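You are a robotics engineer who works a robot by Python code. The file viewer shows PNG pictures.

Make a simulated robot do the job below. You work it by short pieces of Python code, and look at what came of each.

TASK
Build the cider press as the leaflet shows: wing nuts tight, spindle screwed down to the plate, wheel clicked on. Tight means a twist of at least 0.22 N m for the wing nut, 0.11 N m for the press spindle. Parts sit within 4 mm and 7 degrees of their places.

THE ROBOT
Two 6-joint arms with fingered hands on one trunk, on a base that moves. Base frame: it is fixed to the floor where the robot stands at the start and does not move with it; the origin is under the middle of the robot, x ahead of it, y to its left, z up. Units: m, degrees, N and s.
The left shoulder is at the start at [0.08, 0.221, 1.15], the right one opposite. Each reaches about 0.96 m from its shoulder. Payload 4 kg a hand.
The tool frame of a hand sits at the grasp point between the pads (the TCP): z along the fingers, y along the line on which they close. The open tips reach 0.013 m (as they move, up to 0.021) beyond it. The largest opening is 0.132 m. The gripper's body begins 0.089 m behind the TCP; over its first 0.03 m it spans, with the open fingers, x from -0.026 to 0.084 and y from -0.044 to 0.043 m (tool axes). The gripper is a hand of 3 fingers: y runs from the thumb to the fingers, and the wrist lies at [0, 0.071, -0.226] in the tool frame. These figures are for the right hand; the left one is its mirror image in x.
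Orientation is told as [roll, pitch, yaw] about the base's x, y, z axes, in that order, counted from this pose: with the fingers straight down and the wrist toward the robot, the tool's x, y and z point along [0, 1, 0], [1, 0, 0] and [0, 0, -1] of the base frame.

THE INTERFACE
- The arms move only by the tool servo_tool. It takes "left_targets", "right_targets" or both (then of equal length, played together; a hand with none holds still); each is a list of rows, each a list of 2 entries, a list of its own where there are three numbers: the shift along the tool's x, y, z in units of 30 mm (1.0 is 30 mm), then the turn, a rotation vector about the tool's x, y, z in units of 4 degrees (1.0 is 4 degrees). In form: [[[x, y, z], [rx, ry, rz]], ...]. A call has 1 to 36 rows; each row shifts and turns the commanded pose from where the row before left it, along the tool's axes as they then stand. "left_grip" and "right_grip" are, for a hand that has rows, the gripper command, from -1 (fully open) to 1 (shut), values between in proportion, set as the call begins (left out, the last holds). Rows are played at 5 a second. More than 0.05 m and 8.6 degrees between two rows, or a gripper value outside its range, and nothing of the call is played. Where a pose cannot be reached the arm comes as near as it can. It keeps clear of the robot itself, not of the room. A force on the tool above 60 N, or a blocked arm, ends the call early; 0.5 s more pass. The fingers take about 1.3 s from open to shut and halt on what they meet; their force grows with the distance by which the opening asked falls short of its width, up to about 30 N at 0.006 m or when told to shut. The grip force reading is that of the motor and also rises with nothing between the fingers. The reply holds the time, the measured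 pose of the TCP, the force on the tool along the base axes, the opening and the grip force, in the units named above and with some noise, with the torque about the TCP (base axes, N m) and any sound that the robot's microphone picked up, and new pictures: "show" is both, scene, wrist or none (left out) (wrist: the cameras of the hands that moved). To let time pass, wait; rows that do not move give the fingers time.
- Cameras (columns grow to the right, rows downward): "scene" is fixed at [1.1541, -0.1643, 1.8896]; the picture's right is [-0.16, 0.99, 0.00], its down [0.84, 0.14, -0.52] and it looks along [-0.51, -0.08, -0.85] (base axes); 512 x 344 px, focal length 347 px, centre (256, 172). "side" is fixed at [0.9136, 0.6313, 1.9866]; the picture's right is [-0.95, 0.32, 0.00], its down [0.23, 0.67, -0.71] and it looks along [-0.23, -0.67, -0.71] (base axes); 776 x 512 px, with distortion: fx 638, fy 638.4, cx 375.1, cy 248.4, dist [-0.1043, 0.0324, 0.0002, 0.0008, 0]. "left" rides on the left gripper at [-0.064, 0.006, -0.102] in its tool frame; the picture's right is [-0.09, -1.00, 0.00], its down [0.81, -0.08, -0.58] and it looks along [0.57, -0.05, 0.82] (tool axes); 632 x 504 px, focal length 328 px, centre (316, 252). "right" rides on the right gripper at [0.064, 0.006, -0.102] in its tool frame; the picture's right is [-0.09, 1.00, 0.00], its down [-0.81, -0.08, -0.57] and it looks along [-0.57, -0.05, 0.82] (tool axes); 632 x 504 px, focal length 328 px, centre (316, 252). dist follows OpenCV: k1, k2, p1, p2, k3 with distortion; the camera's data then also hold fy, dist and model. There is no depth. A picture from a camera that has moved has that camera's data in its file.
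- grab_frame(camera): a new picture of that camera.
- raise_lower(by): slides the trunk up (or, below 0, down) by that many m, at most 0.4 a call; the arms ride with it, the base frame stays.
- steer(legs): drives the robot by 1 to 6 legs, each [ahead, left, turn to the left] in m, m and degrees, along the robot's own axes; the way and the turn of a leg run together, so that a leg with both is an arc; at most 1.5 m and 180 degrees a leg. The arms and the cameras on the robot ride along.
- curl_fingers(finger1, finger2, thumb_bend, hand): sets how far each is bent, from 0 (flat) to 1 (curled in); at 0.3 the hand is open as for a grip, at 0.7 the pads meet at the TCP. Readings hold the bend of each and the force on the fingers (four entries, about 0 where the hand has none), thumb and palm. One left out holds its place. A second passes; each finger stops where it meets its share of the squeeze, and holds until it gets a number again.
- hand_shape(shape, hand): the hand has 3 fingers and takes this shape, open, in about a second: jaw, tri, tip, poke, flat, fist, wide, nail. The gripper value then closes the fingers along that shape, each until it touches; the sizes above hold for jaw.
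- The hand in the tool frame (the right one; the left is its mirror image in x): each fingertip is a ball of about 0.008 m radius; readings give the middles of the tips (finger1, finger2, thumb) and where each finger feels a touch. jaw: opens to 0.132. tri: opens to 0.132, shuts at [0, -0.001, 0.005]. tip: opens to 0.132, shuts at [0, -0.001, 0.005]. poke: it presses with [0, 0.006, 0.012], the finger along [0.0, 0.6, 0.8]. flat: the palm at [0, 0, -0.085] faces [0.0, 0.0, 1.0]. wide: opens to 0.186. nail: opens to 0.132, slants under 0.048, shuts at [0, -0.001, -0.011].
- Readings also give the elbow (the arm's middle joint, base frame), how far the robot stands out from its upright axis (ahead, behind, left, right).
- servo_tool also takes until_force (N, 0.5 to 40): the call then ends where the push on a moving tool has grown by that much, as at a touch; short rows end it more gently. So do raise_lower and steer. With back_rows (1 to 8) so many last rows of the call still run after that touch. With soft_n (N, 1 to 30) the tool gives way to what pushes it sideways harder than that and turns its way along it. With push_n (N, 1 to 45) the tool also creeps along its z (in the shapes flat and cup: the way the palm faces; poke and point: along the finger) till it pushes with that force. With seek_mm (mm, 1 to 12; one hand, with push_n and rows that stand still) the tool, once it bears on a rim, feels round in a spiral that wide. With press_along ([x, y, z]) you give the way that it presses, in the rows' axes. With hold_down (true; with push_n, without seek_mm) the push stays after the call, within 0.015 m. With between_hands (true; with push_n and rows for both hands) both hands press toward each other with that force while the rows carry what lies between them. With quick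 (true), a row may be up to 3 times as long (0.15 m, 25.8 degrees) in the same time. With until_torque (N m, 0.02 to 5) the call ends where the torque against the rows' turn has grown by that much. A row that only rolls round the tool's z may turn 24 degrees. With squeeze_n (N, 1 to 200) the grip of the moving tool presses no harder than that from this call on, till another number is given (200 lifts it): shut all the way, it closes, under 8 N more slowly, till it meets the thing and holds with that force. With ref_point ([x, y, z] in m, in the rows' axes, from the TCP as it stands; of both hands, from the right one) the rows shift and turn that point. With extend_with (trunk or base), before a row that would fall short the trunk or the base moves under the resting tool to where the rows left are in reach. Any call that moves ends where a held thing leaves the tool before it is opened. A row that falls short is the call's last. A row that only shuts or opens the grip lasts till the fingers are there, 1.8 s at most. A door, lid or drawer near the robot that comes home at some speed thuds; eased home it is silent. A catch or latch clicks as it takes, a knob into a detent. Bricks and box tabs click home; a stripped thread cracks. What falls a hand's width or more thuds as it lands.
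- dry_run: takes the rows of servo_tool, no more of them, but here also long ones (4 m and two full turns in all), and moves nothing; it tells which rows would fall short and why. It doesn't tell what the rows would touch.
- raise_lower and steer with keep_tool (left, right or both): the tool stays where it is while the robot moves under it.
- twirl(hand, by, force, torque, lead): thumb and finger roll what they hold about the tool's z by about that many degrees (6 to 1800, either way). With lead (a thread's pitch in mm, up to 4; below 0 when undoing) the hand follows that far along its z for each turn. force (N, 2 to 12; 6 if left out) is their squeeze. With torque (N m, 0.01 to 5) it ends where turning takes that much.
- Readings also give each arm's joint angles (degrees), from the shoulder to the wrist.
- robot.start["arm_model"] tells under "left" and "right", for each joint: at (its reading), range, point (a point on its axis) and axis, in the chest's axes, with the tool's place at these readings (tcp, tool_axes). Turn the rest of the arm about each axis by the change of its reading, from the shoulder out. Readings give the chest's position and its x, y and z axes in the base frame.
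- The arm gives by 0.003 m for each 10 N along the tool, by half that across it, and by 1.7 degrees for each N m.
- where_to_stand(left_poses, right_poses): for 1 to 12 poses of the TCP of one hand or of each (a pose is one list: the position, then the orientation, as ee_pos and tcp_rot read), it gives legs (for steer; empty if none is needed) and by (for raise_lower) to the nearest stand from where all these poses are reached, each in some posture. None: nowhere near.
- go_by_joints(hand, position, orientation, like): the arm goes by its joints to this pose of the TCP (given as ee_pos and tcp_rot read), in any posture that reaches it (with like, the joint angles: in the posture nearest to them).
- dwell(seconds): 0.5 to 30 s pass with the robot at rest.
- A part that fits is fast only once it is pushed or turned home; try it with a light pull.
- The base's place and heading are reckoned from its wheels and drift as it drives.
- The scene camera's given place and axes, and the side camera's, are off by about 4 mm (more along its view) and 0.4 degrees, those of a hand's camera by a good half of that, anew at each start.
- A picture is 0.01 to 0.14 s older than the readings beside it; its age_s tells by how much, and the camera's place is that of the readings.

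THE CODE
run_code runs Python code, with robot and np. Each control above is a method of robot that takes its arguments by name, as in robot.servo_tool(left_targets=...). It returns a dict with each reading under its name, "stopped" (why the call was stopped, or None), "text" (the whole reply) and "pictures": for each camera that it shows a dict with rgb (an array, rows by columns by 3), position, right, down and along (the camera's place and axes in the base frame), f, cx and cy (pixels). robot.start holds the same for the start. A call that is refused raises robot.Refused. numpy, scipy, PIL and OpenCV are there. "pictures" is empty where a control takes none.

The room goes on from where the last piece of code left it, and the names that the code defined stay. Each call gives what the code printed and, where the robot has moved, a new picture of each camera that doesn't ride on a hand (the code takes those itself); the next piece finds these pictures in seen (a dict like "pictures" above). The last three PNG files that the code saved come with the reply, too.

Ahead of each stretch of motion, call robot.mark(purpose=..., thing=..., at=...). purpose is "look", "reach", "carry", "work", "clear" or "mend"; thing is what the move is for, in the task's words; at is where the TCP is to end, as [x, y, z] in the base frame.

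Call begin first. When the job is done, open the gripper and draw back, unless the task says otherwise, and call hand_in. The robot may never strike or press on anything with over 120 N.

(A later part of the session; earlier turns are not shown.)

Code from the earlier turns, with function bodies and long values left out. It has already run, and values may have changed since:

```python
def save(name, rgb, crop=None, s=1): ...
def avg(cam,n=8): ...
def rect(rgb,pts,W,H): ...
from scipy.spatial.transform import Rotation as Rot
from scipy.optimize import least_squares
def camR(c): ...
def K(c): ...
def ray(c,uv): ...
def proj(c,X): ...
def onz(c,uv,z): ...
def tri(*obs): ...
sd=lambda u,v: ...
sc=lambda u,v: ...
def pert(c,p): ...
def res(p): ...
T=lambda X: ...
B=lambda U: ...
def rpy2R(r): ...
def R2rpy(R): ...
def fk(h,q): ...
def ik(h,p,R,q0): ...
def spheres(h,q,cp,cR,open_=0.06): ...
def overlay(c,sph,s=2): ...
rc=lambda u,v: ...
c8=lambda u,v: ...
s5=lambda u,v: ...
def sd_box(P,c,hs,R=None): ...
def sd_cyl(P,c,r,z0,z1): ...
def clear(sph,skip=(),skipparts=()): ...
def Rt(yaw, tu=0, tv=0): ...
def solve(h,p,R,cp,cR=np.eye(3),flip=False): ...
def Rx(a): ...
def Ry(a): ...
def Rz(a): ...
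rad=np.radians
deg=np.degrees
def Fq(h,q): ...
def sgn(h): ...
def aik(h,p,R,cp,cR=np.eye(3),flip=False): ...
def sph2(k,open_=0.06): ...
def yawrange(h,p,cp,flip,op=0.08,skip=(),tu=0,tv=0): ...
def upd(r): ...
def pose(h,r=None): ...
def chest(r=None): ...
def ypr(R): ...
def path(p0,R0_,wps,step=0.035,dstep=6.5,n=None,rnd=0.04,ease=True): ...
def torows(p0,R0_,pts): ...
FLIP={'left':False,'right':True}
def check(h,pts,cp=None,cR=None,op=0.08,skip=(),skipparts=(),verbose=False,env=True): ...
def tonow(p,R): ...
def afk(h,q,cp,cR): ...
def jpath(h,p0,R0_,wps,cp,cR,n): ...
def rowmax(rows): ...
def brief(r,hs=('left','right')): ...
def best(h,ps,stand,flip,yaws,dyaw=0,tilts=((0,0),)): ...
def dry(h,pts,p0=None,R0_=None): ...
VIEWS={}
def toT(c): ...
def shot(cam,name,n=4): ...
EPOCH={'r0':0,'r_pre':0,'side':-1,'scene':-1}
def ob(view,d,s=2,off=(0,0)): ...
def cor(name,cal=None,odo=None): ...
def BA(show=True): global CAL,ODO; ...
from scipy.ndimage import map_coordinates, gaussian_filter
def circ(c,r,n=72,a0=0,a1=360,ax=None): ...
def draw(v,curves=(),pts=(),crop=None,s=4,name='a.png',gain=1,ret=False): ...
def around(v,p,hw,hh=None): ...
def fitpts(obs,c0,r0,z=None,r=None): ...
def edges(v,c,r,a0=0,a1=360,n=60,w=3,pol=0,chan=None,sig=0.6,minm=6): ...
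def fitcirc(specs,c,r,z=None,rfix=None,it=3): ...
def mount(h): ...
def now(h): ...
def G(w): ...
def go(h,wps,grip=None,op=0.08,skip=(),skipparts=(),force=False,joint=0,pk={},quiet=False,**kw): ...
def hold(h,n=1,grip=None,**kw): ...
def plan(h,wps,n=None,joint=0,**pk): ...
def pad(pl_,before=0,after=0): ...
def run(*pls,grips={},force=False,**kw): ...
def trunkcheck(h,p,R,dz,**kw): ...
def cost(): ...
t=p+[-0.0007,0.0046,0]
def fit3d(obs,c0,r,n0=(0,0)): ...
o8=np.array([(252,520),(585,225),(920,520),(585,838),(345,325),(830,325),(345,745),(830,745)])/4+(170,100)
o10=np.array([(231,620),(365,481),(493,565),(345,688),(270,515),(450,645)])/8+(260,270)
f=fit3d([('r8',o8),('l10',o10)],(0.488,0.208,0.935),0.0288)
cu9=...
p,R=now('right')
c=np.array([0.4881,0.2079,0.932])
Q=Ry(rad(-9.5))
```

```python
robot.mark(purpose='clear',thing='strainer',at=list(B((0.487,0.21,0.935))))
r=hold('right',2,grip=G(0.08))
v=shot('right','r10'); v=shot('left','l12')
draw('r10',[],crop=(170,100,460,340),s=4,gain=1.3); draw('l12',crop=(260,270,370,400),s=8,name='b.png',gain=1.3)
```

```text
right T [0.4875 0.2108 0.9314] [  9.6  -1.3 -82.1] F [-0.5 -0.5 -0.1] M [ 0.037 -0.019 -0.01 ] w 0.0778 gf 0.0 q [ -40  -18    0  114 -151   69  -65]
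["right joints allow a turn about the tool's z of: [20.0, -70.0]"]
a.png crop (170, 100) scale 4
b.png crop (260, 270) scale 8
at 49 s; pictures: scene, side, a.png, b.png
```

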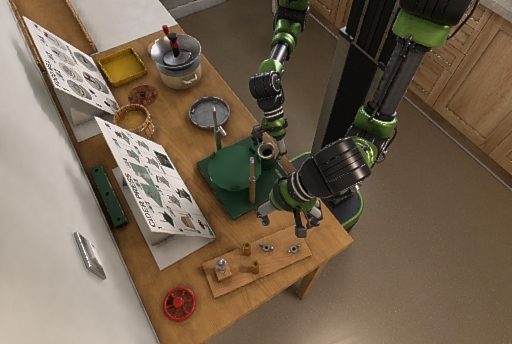

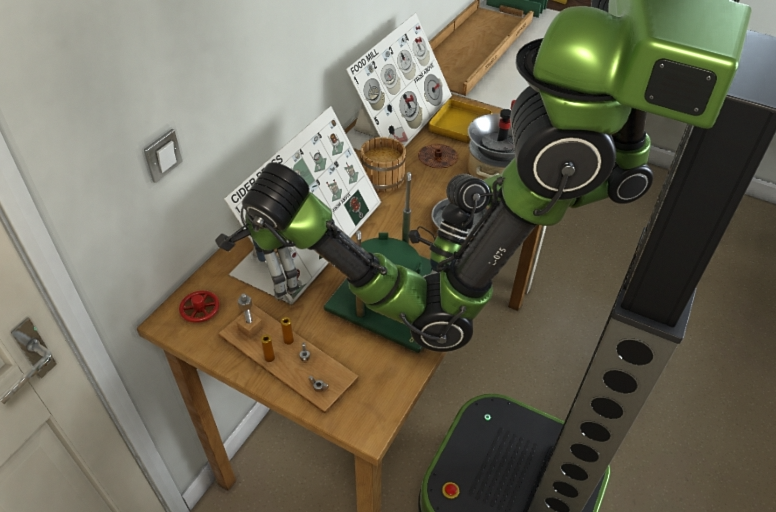

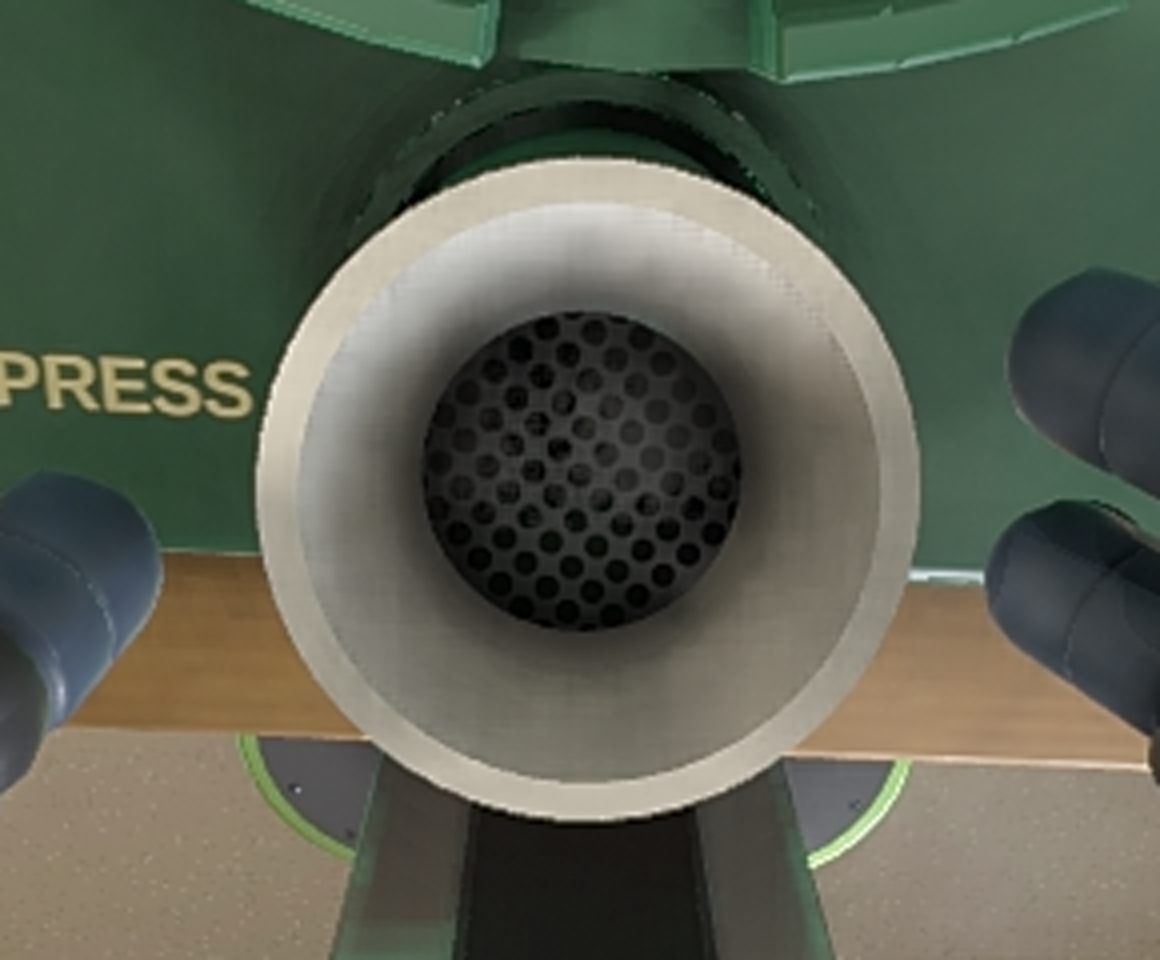

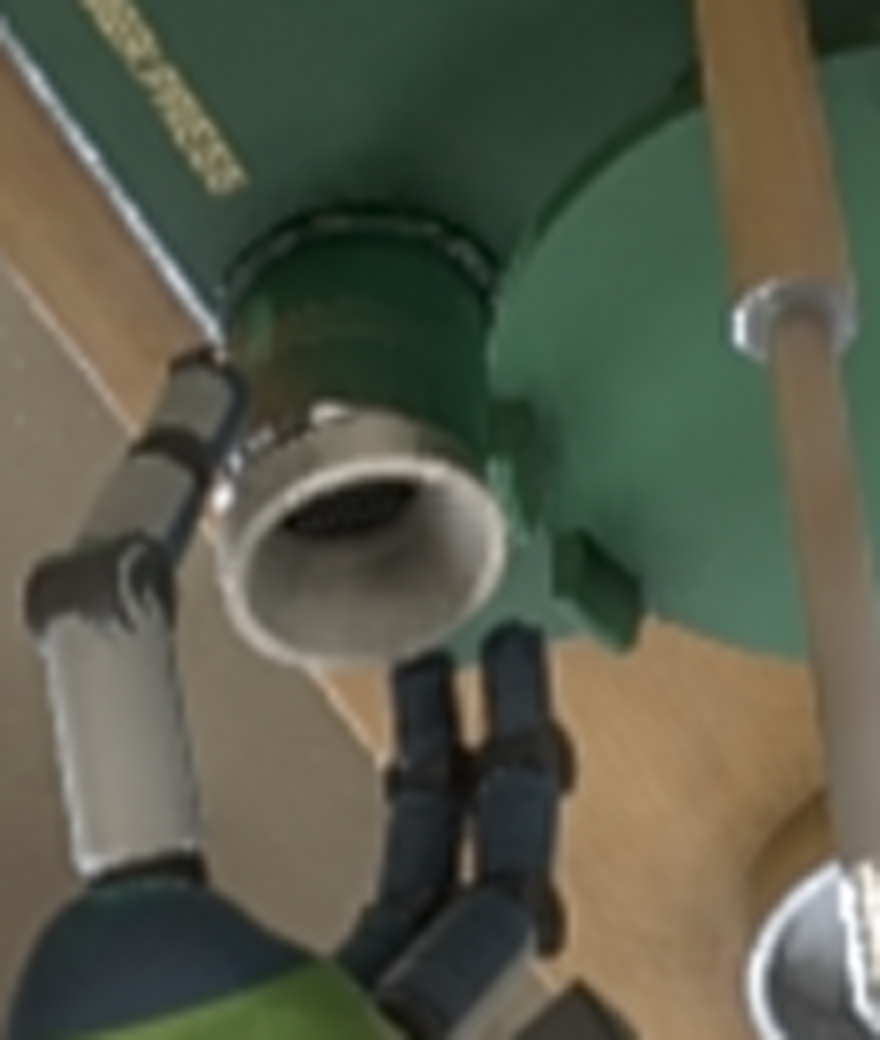

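```python
o8=np.array([(256,485),(590,156),(920,490),(585,822),(350,255),(830,262),(355,730),(820,728)])/4+(170,100)
o10=np.array([(226,580),(390,455),(510,540),(345,666),(280,492),(460,625),(255,640)])/8+(260,270)
print(fit3d([('r10',o8)],(0.49,0.208,0.933),0.0288,(0,0.2))[::2])
f=fit3d([('r10',o8),('l12',o10)],(0.49,0.208,0.933),0.0288,(0,0.2)); print(f[0],f[2:])
mesh=np.array([(422,470),(585,311),(742,472),(580,632),(468,358),(697,358),(470,585),(695,585)])/4+(170,100)
cam=cor('r10')
def g(p):
    Q=proj(cam,circ(f[0]-f[1][:,2]*p[0],p[1],720,ax=f[1])); return [np.linalg.norm(Q-uv,axis=1).min() for uv in mesh]
s=least_squares(g,[0.027,0.016],diff_step=1e-3); print('mesh depth, radius',s.x,s.fun)
draw('l12',[circ(f[0],0.0288,ax=f[1]),circ((0.4885,0.209,0.913),0.0275)],crop=(270,300,340,370),s=14,name='b.png',gain=1.3)
v=shot('scene','c2',8); EPOCH['c2']=-1; draw('c2',crop=around('c2',f[0],22),s=20,gain=1.3)
VIEWS['s_held']=toT(seen['side']); 
draw('l9',[circ((0.4885,0.209,0.913),0.0275)],crop=(270,300,340,385),s=12,name='c.png',gain=1.0)
```

```text
(array([0.4933, 0.2096, 0.9331]), array([-1.2, 18.5]))
[0.4929 0.2098 0.9326] (array([-1.8, 16.5]), np.float64(1.0))
mesh depth, radius [0.042 0.019] [1.8217 0.0874 1.9004 0.1986 1.5324 0.9385 0.9922 1.4645]
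b.png crop (270, 300) scale 14
a.png crop (244, 127) scale 20
c.png crop (270, 300) scale 12
at 49 s; pictures: b.png, a.png, c.png
```

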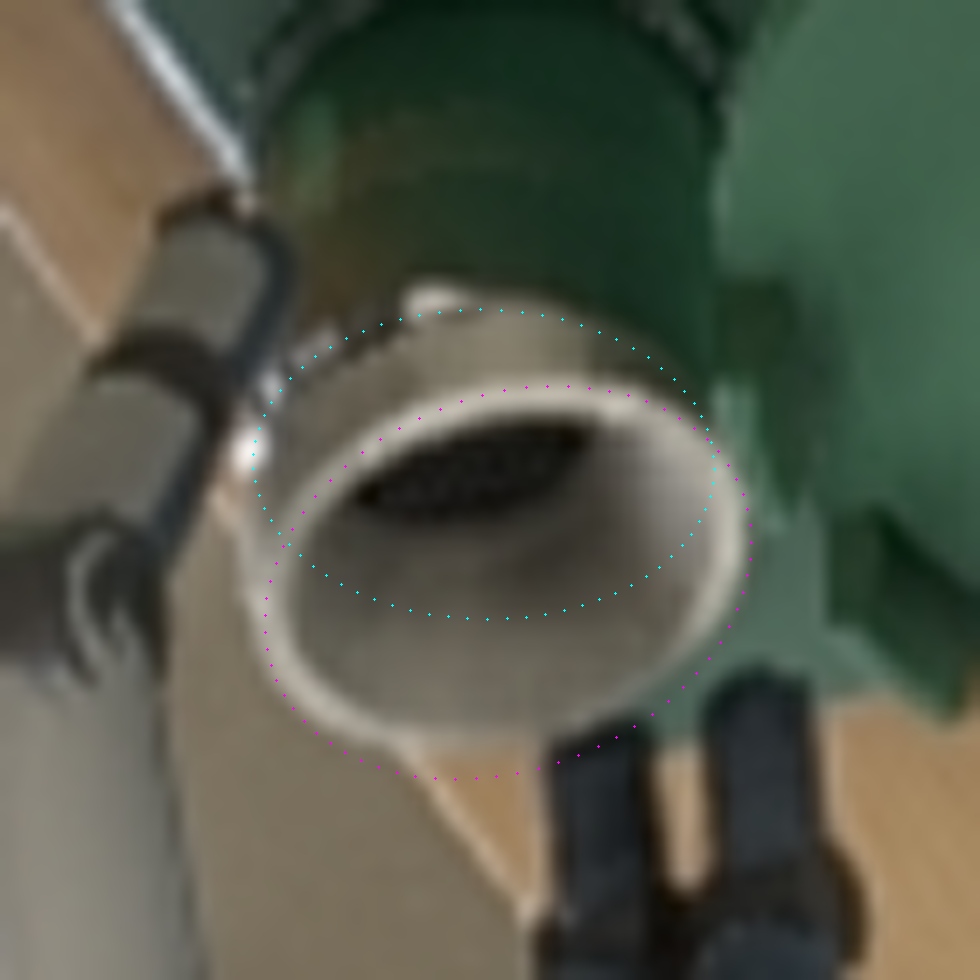

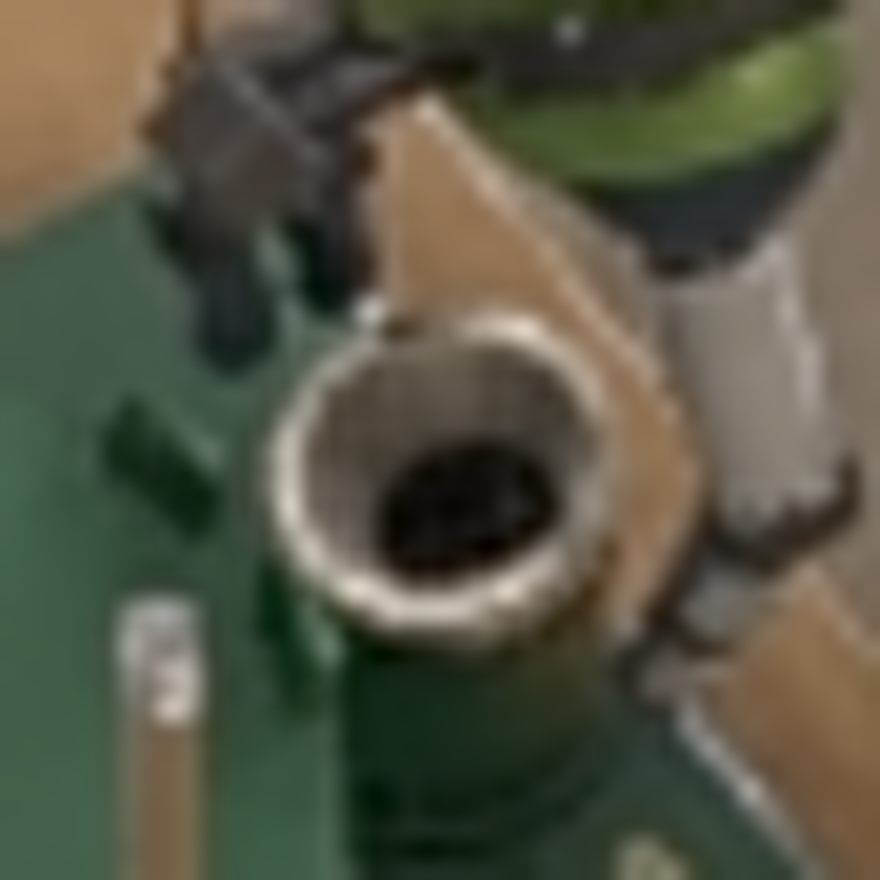

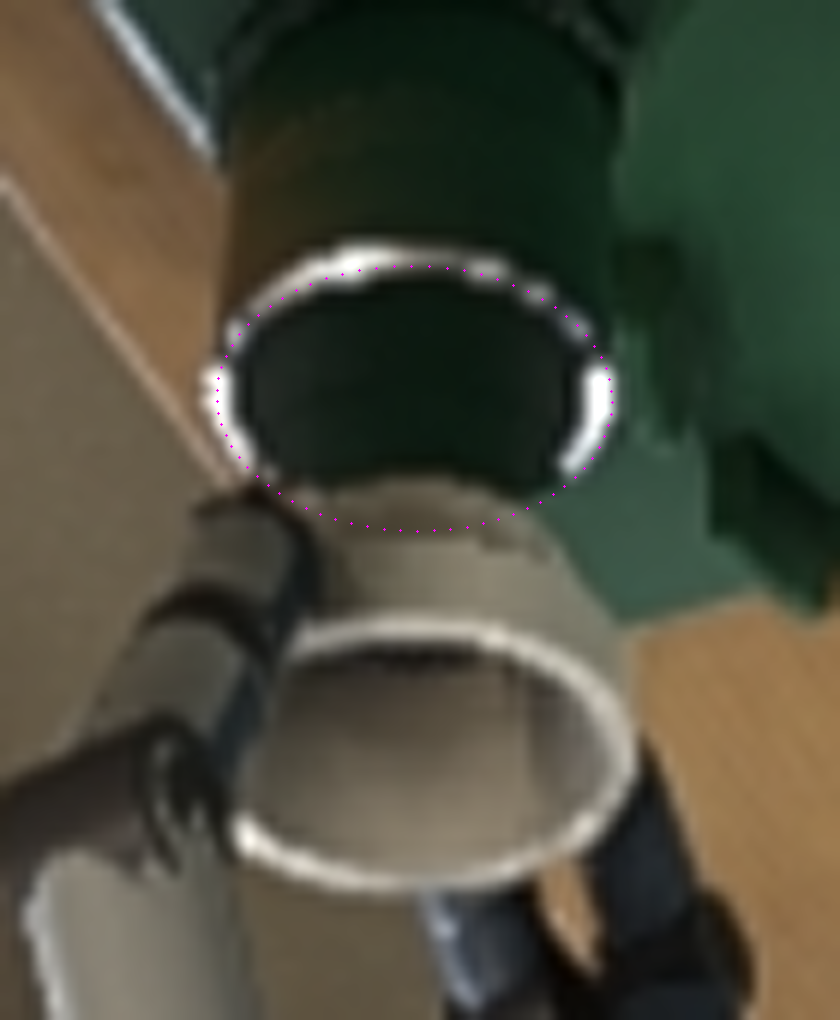

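```python
robot.mark(purpose='mend',thing='strainer',at=list(B((0.49,0.21,0.93))))
ax=Rot.from_rotvec(rad([-1.3,17.5,0])).as_matrix(); Rg=ax@Rt(-82)
pg=np.array([0.4931,0.2097,0.9329])-Rg@np.array([0.0018,0.0015,-0.004])
r=go('right',[(pg,Rg)],op=0.078,skip=('cup',),pk=dict(n=5))
r=hold('right',1,grip=1,squeeze_n=9); print(r['right_finger forces'])
r=go('right',[(pg+[0.001,0,0.009],Rg),((0.4875,0.2105,0.947),Rt(-82))],op=0.055,skip=('cup',),pk=dict(step=0.006,dstep=5,rnd=0.003))
v=shot('right','r11'); v=shot('left','l13')
draw('r11',[],crop=(170,100,460,340),s=4,gain=1.3); draw('l13',crop=(270,300,340,385),s=12,name='b.png',gain=1.3)
```

```text
right rows 5 margin 16 max dq 7 clear (-0.003, 'rods', 'wrist', 4) q end [ -29.   -3.    0.   98. -136.   92.  -59.]
right T [0.4925 0.2103 0.9307] [-17.5   1.  -82.2] F [-0.1 -0.3  0.4] M [0.007 0.007 0.04 ] w 0.0778 gf 0.0 q [ -30   -4    0   99 -136   92  -59]
["right joints allow a turn about the tool's z of: [50.0, -40.0]"]
  at [0.492  0.211  0.9294] [-17.51   0.92 -82.23] err mm [ 2.   0.1 -0.2]
right T [0.4925 0.2102 0.9304] [-17.5   1.  -82.2] F [-0.  -0.8 -0.1] M [-0.014 -0.001 -0.01 ] w 0.0511 gf 9.1 q [ -30   -4    0   99 -136   92  -59]
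["right joints allow a turn about the tool's z of: [50.0, -40.0]"]
[3.6, 3.9, 0.1, 0.0, 7.3, 0.0]
right rows 7 margin 19 max dq 3 clear (-0.002, 'rods', 'wrist', 0) q end [ -35.  -13.    0.  112. -145.   81.  -63.]
right T [0.4873 0.2097 0.9477] [  0.    0.2 -82. ] F [-1.3 -0.2  0.5] M [ 0.008 -0.021  0.01 ] w 0.0508 gf 9.0 q [ -35  -13    0  113 -144   80  -63]
["right joints allow a turn about the tool's z of: [30.0, -50.0]"]
  at [0.4861 0.2114 0.9481] [ -0.02   0.25 -82.  ] err mm [-1.4  0.9  1.1]
a.png crop (170, 100) scale 4
b.png crop (270, 300) scale 12
at 54 s; pictures: scene, side, a.png, b.png
```

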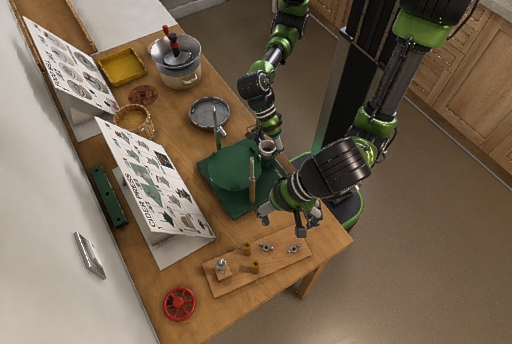

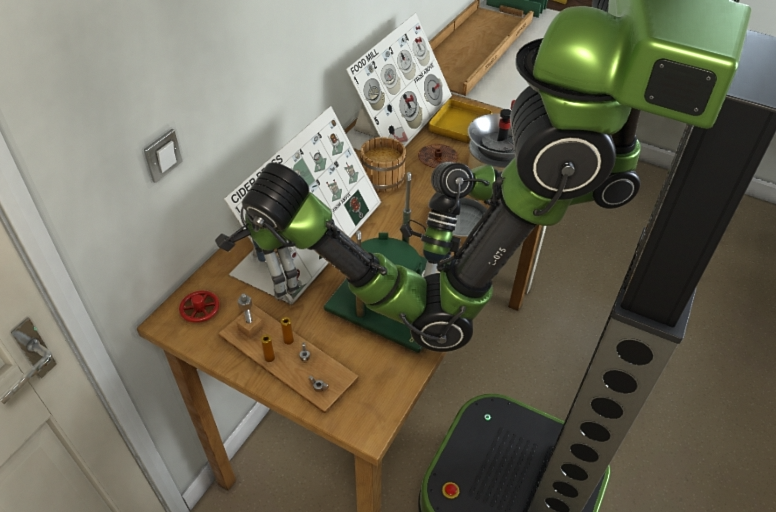

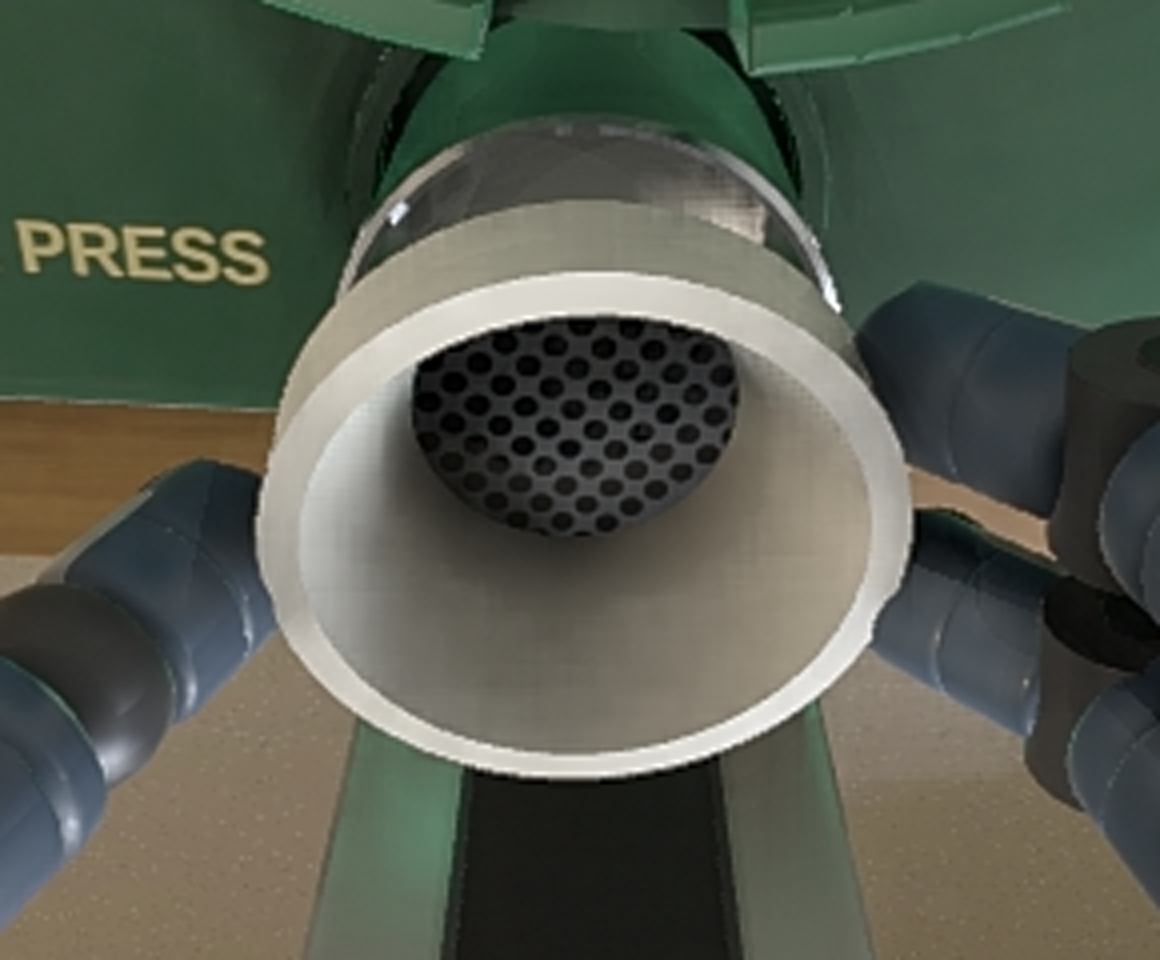

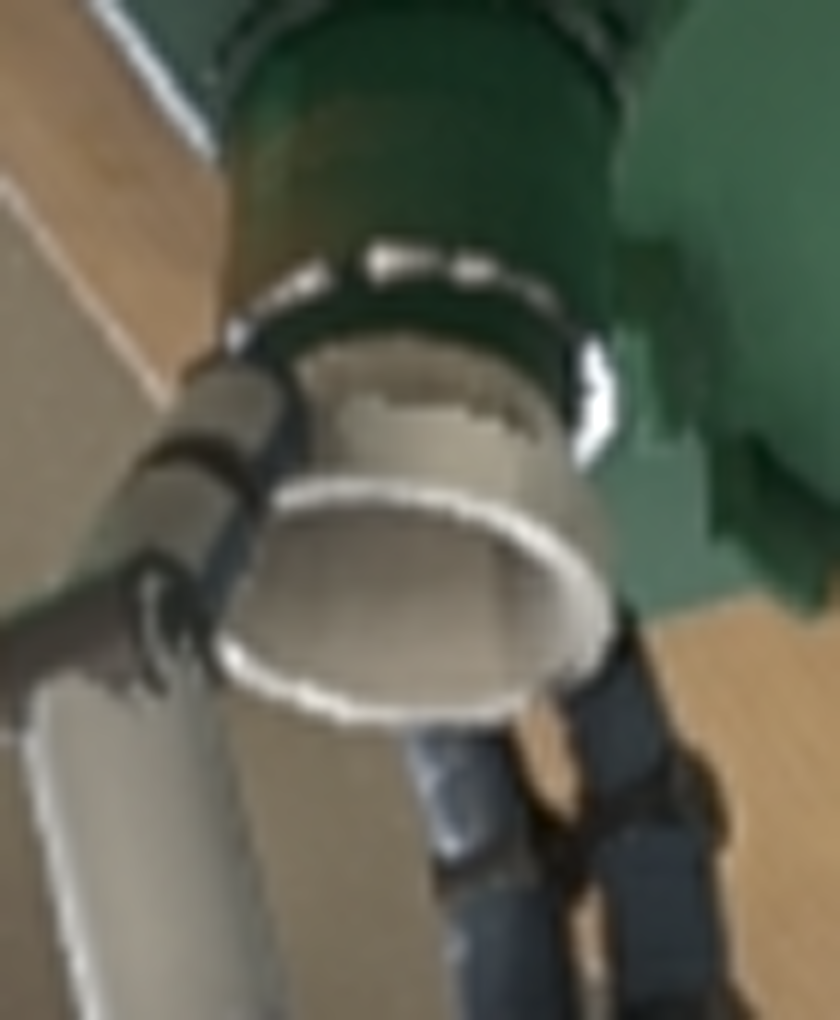

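```python
def edgefit3d(views,c,r,tilt=(0,0),fixr=True,fixtilt=False,z=None,it=4):
    c=np.array(c,float); t=np.array(tilt,float)
    for k in range(it):
        ax=Rot.from_rotvec([t[0],t[1],0]).as_matrix(); obs=[]
        for v,kw in views:
            obs.append((cor(v),edges3(v,c,r,ax,**kw)))
        def un(p): return np.array([p[0],p[1],p[2] if z is None else z]),(t if fixtilt else p[3:5]),(r if fixr else p[5])
        def f(p):
            cc,tt,rr=un(p); A=Rot.from_rotvec([tt[0],tt[1],0]).as_matrix(); o=[]
            for cam,uvs in obs:
                if len(uvs)==0: continue
                Q=proj(cam,circ(cc,rr,1440,ax=A)); i=np.linalg.norm(Q[None]-uvs[:,None],axis=2).argmin(1)
                tg=Q[(i+1)%1440]-Q[i-1]; tg/=np.linalg.norm(tg,axis=1)[:,None]; w=uvs-Q[i]; o.append(tg[:,0]*w[:,1]-tg[:,1]*w[:,0])
            return np.concatenate(o+[(p-p0)*0.01])
        p0=np.r_[c,t,r]
        s=least_squares(lambda d:f(p0+d*np.array([1e-3]*3+[.02]*2+[1e-3])),np.zeros(6),loss='soft_l1',f_scale=0.3,diff_step=None,jac='3-point')
        c,t,r=un(p0+s.x*np.array([1e-3]*3+[.02]*2+[1e-3]))
    return dict(c=c,ax=Rot.from_rotvec([t[0],t[1],0]).as_matrix(),tilt=deg(t).round(1),r=round(float(r),5),rms=round(float(np.median(np.abs(s.fun))),2),n=[len(o[1]) for o in obs])
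_blur={}
def edges3(v,c,r,ax,a0=0,a1=360,n=72,w=3,pol=0,chan=None,minm=4,arcs=None):
    if arcs: return np.concatenate([edges3(v,c,r,ax,a,b,max(int(n*(b-a)/360),4),w,pol,chan,minm).reshape(-1,2) for a,b in arcs])
    cam=cor(v)
    if v not in _blur or _blur[v][0] is not cam['rgb']: _blur[v]=(cam['rgb'],np.stack([gaussian_filter(cam['rgb'][...,k].astype(float),0.4) for k in range(3)],-1))
    img=_blur[v][1]
    Q=proj(cam,circ(c,r,n,a0,a1,ax)); Q2=proj(cam,circ(c,r,n,a0+1,a1+1,ax)); Qo=proj(cam,circ(c,r*1.05,n,a0,a1,ax)); out=[]
    ts=np.arange(-w,w+.01,0.1)
    for q,q2,qo in zip(Q,Q2,Qo):
        t=q2-q; nn=np.array([t[1],-t[0]]); nn/=np.linalg.norm(nn)
        if nn@(qo-q)<0: nn=-nn
        S=q+ts[:,None]*nn-0.5
        if S.min()<1 or S[:,0].max()>img.shape[1]-2 or S[:,1].max()>img.shape[0]-2: continue
        pr=np.stack([map_coordinates(img[...,k],[S[:,1],S[:,0]],order=3,prefilter=False) for k in range(3)],1)
        g=np.gradient(pr,0.1,axis=0)
        m=np.linalg.norm(g,axis=1) if pol==0 else pol*(g@(np.array(chan) if chan is not None else np.ones(3)/3**.5))
        i=m.argmax()
        if 0<i<len(ts)-1 and m[i]>minm: out.append(q+ts[i]*nn)
    return np.array(out).reshape(-1,2)
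def sh_(f): return {k:v for k,v in f.items() if k!='ax'}
p,R=now('right')
fs=edgefit3d([('r11',dict(pol=-1,w=4))],p+[0.002,-0.002,0.001],0.0288,(0,-0.08)); print('strainer',sh_(fs))
fc=edgefit3d([('r11',dict(pol=-1,w=3,arcs=[(-65,-25),(25,75)]))],(0.4885,0.2095,0.913),0.0275,fixtilt=True,z=0.913); print('cup',sh_(fc))
f7=edgefit3d([('r7',dict(pol=-1,w=3,arcs=[(-70,100)]))],(0.4885,0.2095,0.913),0.0275,fixtilt=True); print('cup r7',sh_(f7))
fm=edgefit3d([('r11',dict(pol=1,w=4,arcs=[(80,280)]))],fs['c']-fs['ax'][:,2]*0.027,0.0165,rad(fs['tilt']),fixtilt=True,fixr=False,z=fs['c'][2]-0.027); print('mesh',sh_(fm))
bot=fs['c']-fs['ax'][:,2]*0.0295; print('bottom',bot)
draw('r11',[circ(fs['c'],0.0288,ax=fs['ax']),circ(fc['c'],0.0275),circ(fs['c']-fs['ax'][:,2]*0.012,0.0288,ax=fs['ax'])],crop=(200,100,430,320),s=5,gain=1.3)
draw('l13',[circ(fs['c'],0.0288,ax=fs['ax']),circ(fc['c'],0.0275),circ(bot,0.02,ax=fs['ax'])],crop=(270,300,340,385),s=12,name='b.png',gain=1.3)
```

```text
strainer {'c': array([0.4869, 0.2093, 0.95  ]), 'tilt': array([ 3.3, -7. ]), 'r': 0.0288, 'rms': 0.1, 'n': [72]}
cup {'c': array([0.4892, 0.2096, 0.913 ]), 'tilt': array([0., 0.]), 'r': 0.0275, 'rms': 0.21, 'n': [18]}
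cup r7 {'c': array([0.4899, 0.2094, 0.9205]), 'tilt': array([0., 0.]), 'r': 0.0275, 'rms': 0.21, 'n': [33]}
mesh {'c': array([0.4889, 0.2109, 0.923 ]), 'tilt': array([ 3.3, -7. ]), 'r': 0.01712, 'rms': 0.28, 'n': [39]}
bottom [0.4905 0.211  0.9207]
a.png crop (200, 100) scale 5
b.png crop (270, 300) scale 12
at 54 s; pictures: a.png, b.png
```

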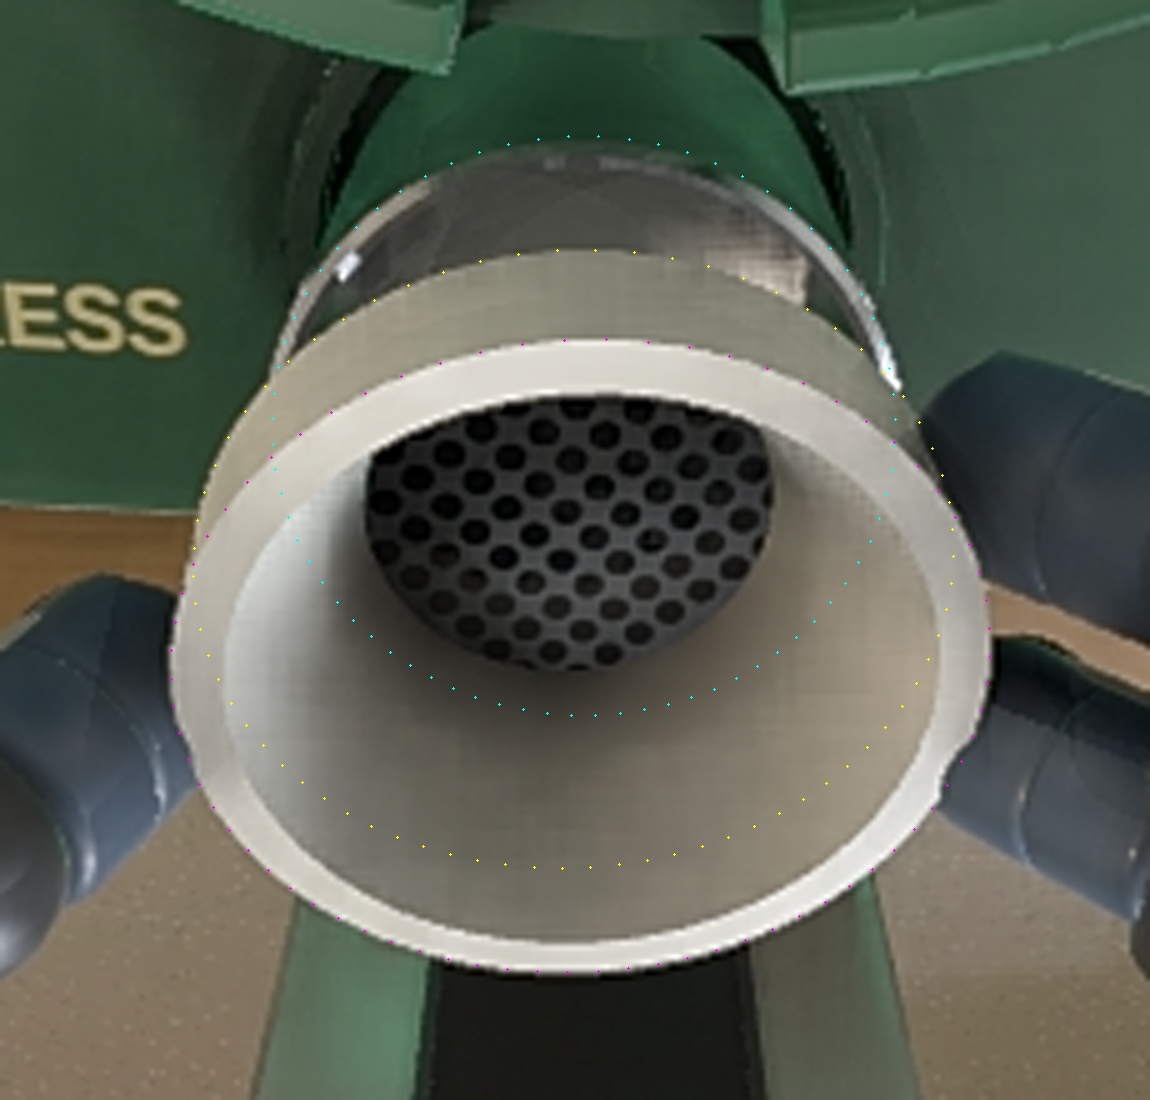

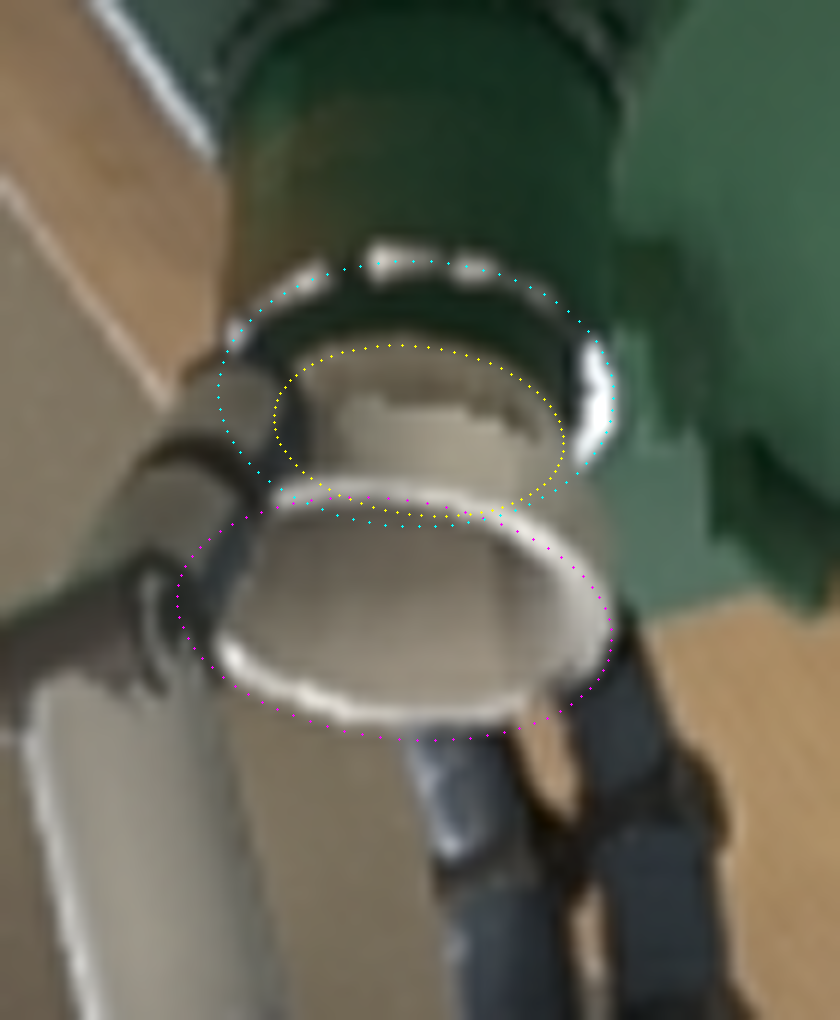

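```python
def go(h,wps,grip=None,op=0.08,skip=(),skipparts=(),force=False,joint=0,pk={},minclear=0.002,**kw):
    p0,R0_=now(h); cp,cR=chest()
    pts=jpath(h,p0,R0_,wps,cp,cR,joint) if joint else path(p0,R0_,wps,**pk)
    w=check(h,pts,op=op,skip=skip,skipparts=skipparts); rows=torows(p0,R0_,pts)
    if w<minclear and not force: print('NOT RUN: clearance'); return None
    d=robot.dry_run(**{h+'_targets':rows})['text']
    if 'fall short' in d and not force: print('NOT RUN',d[:400]); return None
    a={h+'_targets':rows}
    if grip is not None: a[h+'_grip']=grip
    r=upd(robot.servo_tool(**a,**kw)); brief(r,(h,))
    p,R=now(h); print('  at',p.round(4),ypr(R),'err mm',((p-pts[-1][0])*1000).round(1))
    return r
def check(h,pts,cp=None,cR=None,op=0.08,skip=(),skipparts=(),verbose=False,env=True):
    if cp is None: cp,cR=chest()
    worst=(9,);mm=99;qp=None;dq=0
    for i,(p,R) in enumerate(pts):
        k=aik(h,p,R,cp,cR,FLIP[h])
        if k is None: print('  unreachable row',i); continue
        c=clear(sph2(k,op),skip=skip,skipparts=skipparts) if env else (9,)
        if verbose: print(i,p.round(3),k['q'].round(),round(k['m']),c)
        if c[0]<worst[0]: worst=c+(i,)
        mm=min(mm,k['m'])
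        if qp is not None: dq=max(dq,np.abs(k['q']-qp).max())
        qp=k['q']
    print(h,'rows',len(pts),'margin %.0f'%mm,'max dq %.0f'%dq,'clear',worst,'q end',None if qp is None else qp.round())
    return worst[0]
def brief(r,hs=('left','right')):
    if r.get('stopped'): print('STOPPED:',r['stopped'])
    for h in hs:
        p,R=pose(h,r); print(h,'T',p.round(4),ypr(R),'F',T(r[h+'_contact_force']).round(1),'M',T(r[h+'_moment']).round(3),'w',r[h+'_width'],'gf',r[h+'_finger_force'],'q',np.round(r[h+'_joint angles']).astype(int))
    extra=[l for l in r['text'].split('\n') if not any(l.startswith(s) for s in ('left_','right_','clock','trunk','robot x','stands','chest','left joints','right joints')) and l!=r.get('stopped')]
    if extra: print(extra)
def carry_to(h,c_now,ax_now,c_goal,ax_goal=np.eye(3)):
    p,R=now(h); Q=ax_goal@ax_now.T
    return np.array(c_goal)+Q@(p-np.array(c_now)), Q@R
w=carry_to('right',fs['c'],fs['ax'],(0.4898,0.2096,0.939))
r=go('right',[w],grip=1,squeeze_n=20,op=0.055,skip=('cup',),pk=dict(n=5))
v=shot('right','r12'); v=shot('left','l14')
fs=edgefit3d([('r12',dict(pol=-1,w=4))],(0.4898,0.2096,0.939),0.0288,(0,0)); print('strainer',sh_(fs))
draw('r12',[circ(fs['c'],0.0288,ax=fs['ax']),circ(fc['c'],0.0275)],crop=(200,100,430,320),s=5,gain=1.3)
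draw('l14',[circ(fs['c'],0.0288,ax=fs['ax']),circ(fc['c'],0.0275)],crop=(270,300,340,385),s=12,name='b.png',gain=1.3)
```

```text
right rows 5 margin 20 max dq 2 clear (0.017, 'ped', 'fing', 3) q end [ -34.   -8.    0.  106. -143.   86.  -60.]
right T [0.4898 0.2104 0.9359] [ -7.5  -1.8 -81.9] F [-0.1 -0.9 -0.6] M [ 0.001 -0.014  0.03 ] w 0.0501 gf 20.3 q [ -34   -8    0  107 -143   86  -60]
  at [0.4894 0.2106 0.9369] [ -7.47  -1.86 -81.79] err mm [ 0.6 -0.9 -0.2]
strainer {'c': array([0.4903, 0.2086, 0.9392]), 'tilt': array([0.1, 0.3]), 'r': 0.0288, 'rms': 0.1, 'n': [72]}
a.png crop (200, 100) scale 5
b.png crop (270, 300) scale 12
at 55 s; pictures: scene, side, a.png, b.png
```

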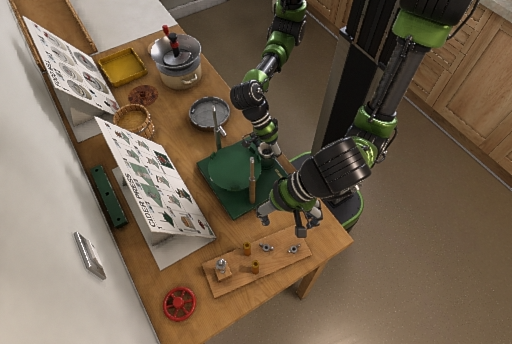

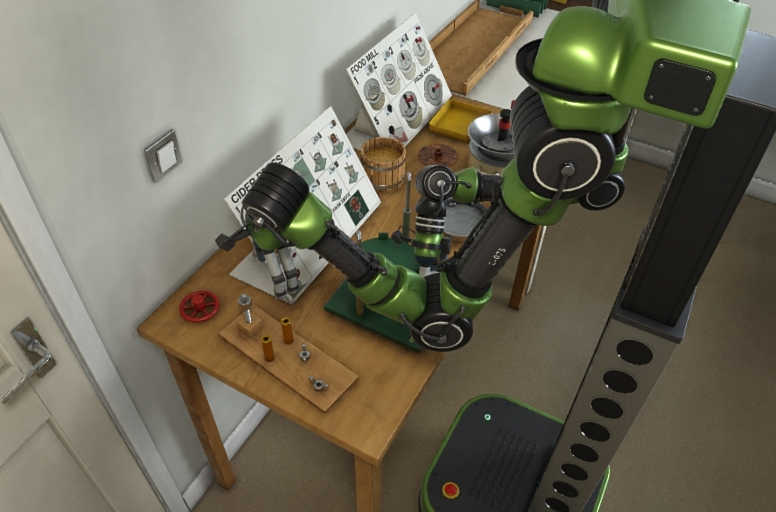

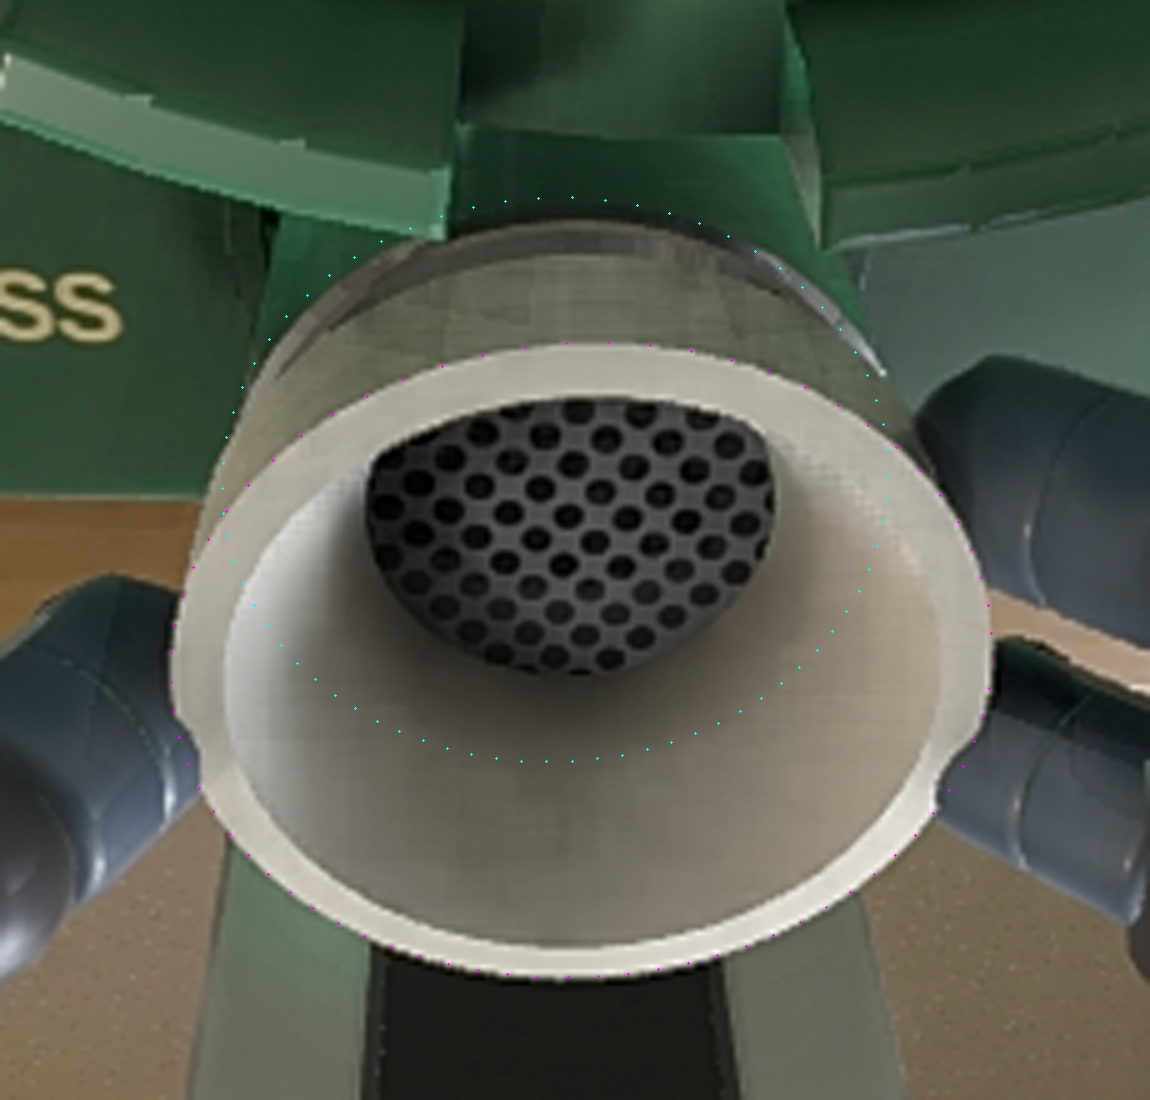

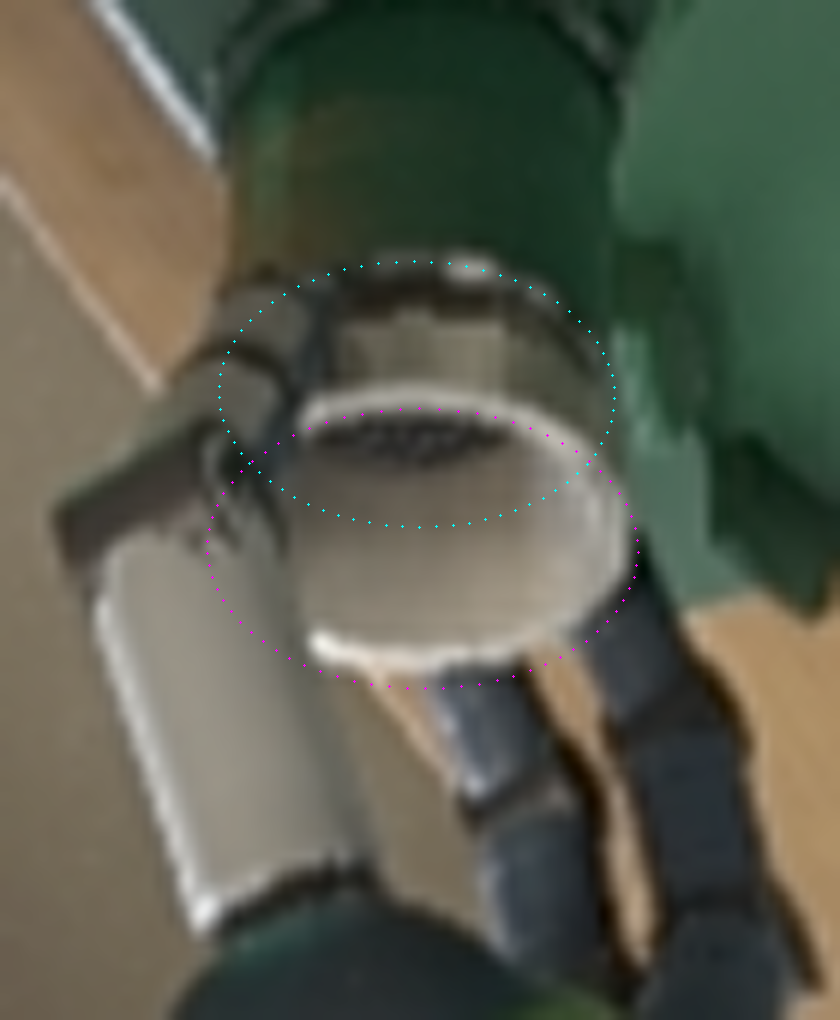

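```python
p,R=now('right')
r=go('right',[(p+[0,0.0005,-0.016],R)],op=0.055,skip=('cup',),pk=dict(step=0.002,ease=False),until_force=4)
v=shot('right','r13'); v=shot('left','l15'); p,R=now('right')
fs=edgefit3d([('r13',dict(pol=-1,w=5))],p+[0.001,-0.002,0.0023],0.0288,(0,0)); print('strainer',sh_(fs))
draw('r13',[circ(fs['c'],0.0288,ax=fs['ax']),circ(fc['c'],0.0275)],crop=(200,100,430,320),s=5,gain=1.3)
draw('l15',[circ(fs['c'],0.0288,ax=fs['ax'])],crop=(270,300,340,385),s=12,name='b.png',gain=1.3)
```

```text
right rows 9 margin 21 max dq 0 clear (0.014, 'ped', 'fing', 8) q end [ -34.   -8.    0.  103. -143.   84.  -62.]
STOPPED: stopped in row 9 (right hand): the force on the tool changed by as much as was asked; the commanded pose now lies on the row's line, as far along as the tool got
right T [0.4896 0.2101 0.9238] [ -7.5  -1.9 -81.9] F [-1.1 -0.5  2.3] M [-0.027 -0.016 -0.03 ] w 0.0501 gf 20.1 q [ -34   -8    0  105 -143   85  -61]
  at [0.4896 0.2102 0.924 ] [ -7.46  -1.92 -81.78] err mm [ 0.2 -0.9  3.1]
strainer {'c': array([0.4905, 0.2081, 0.9264]), 'tilt': array([0.1, 0.3]), 'r': 0.0288, 'rms': 0.1, 'n': [71]}
a.png crop (200, 100) scale 5
b.png crop (270, 300) scale 12
at 58 s; pictures: scene, side, a.png, b.png
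```

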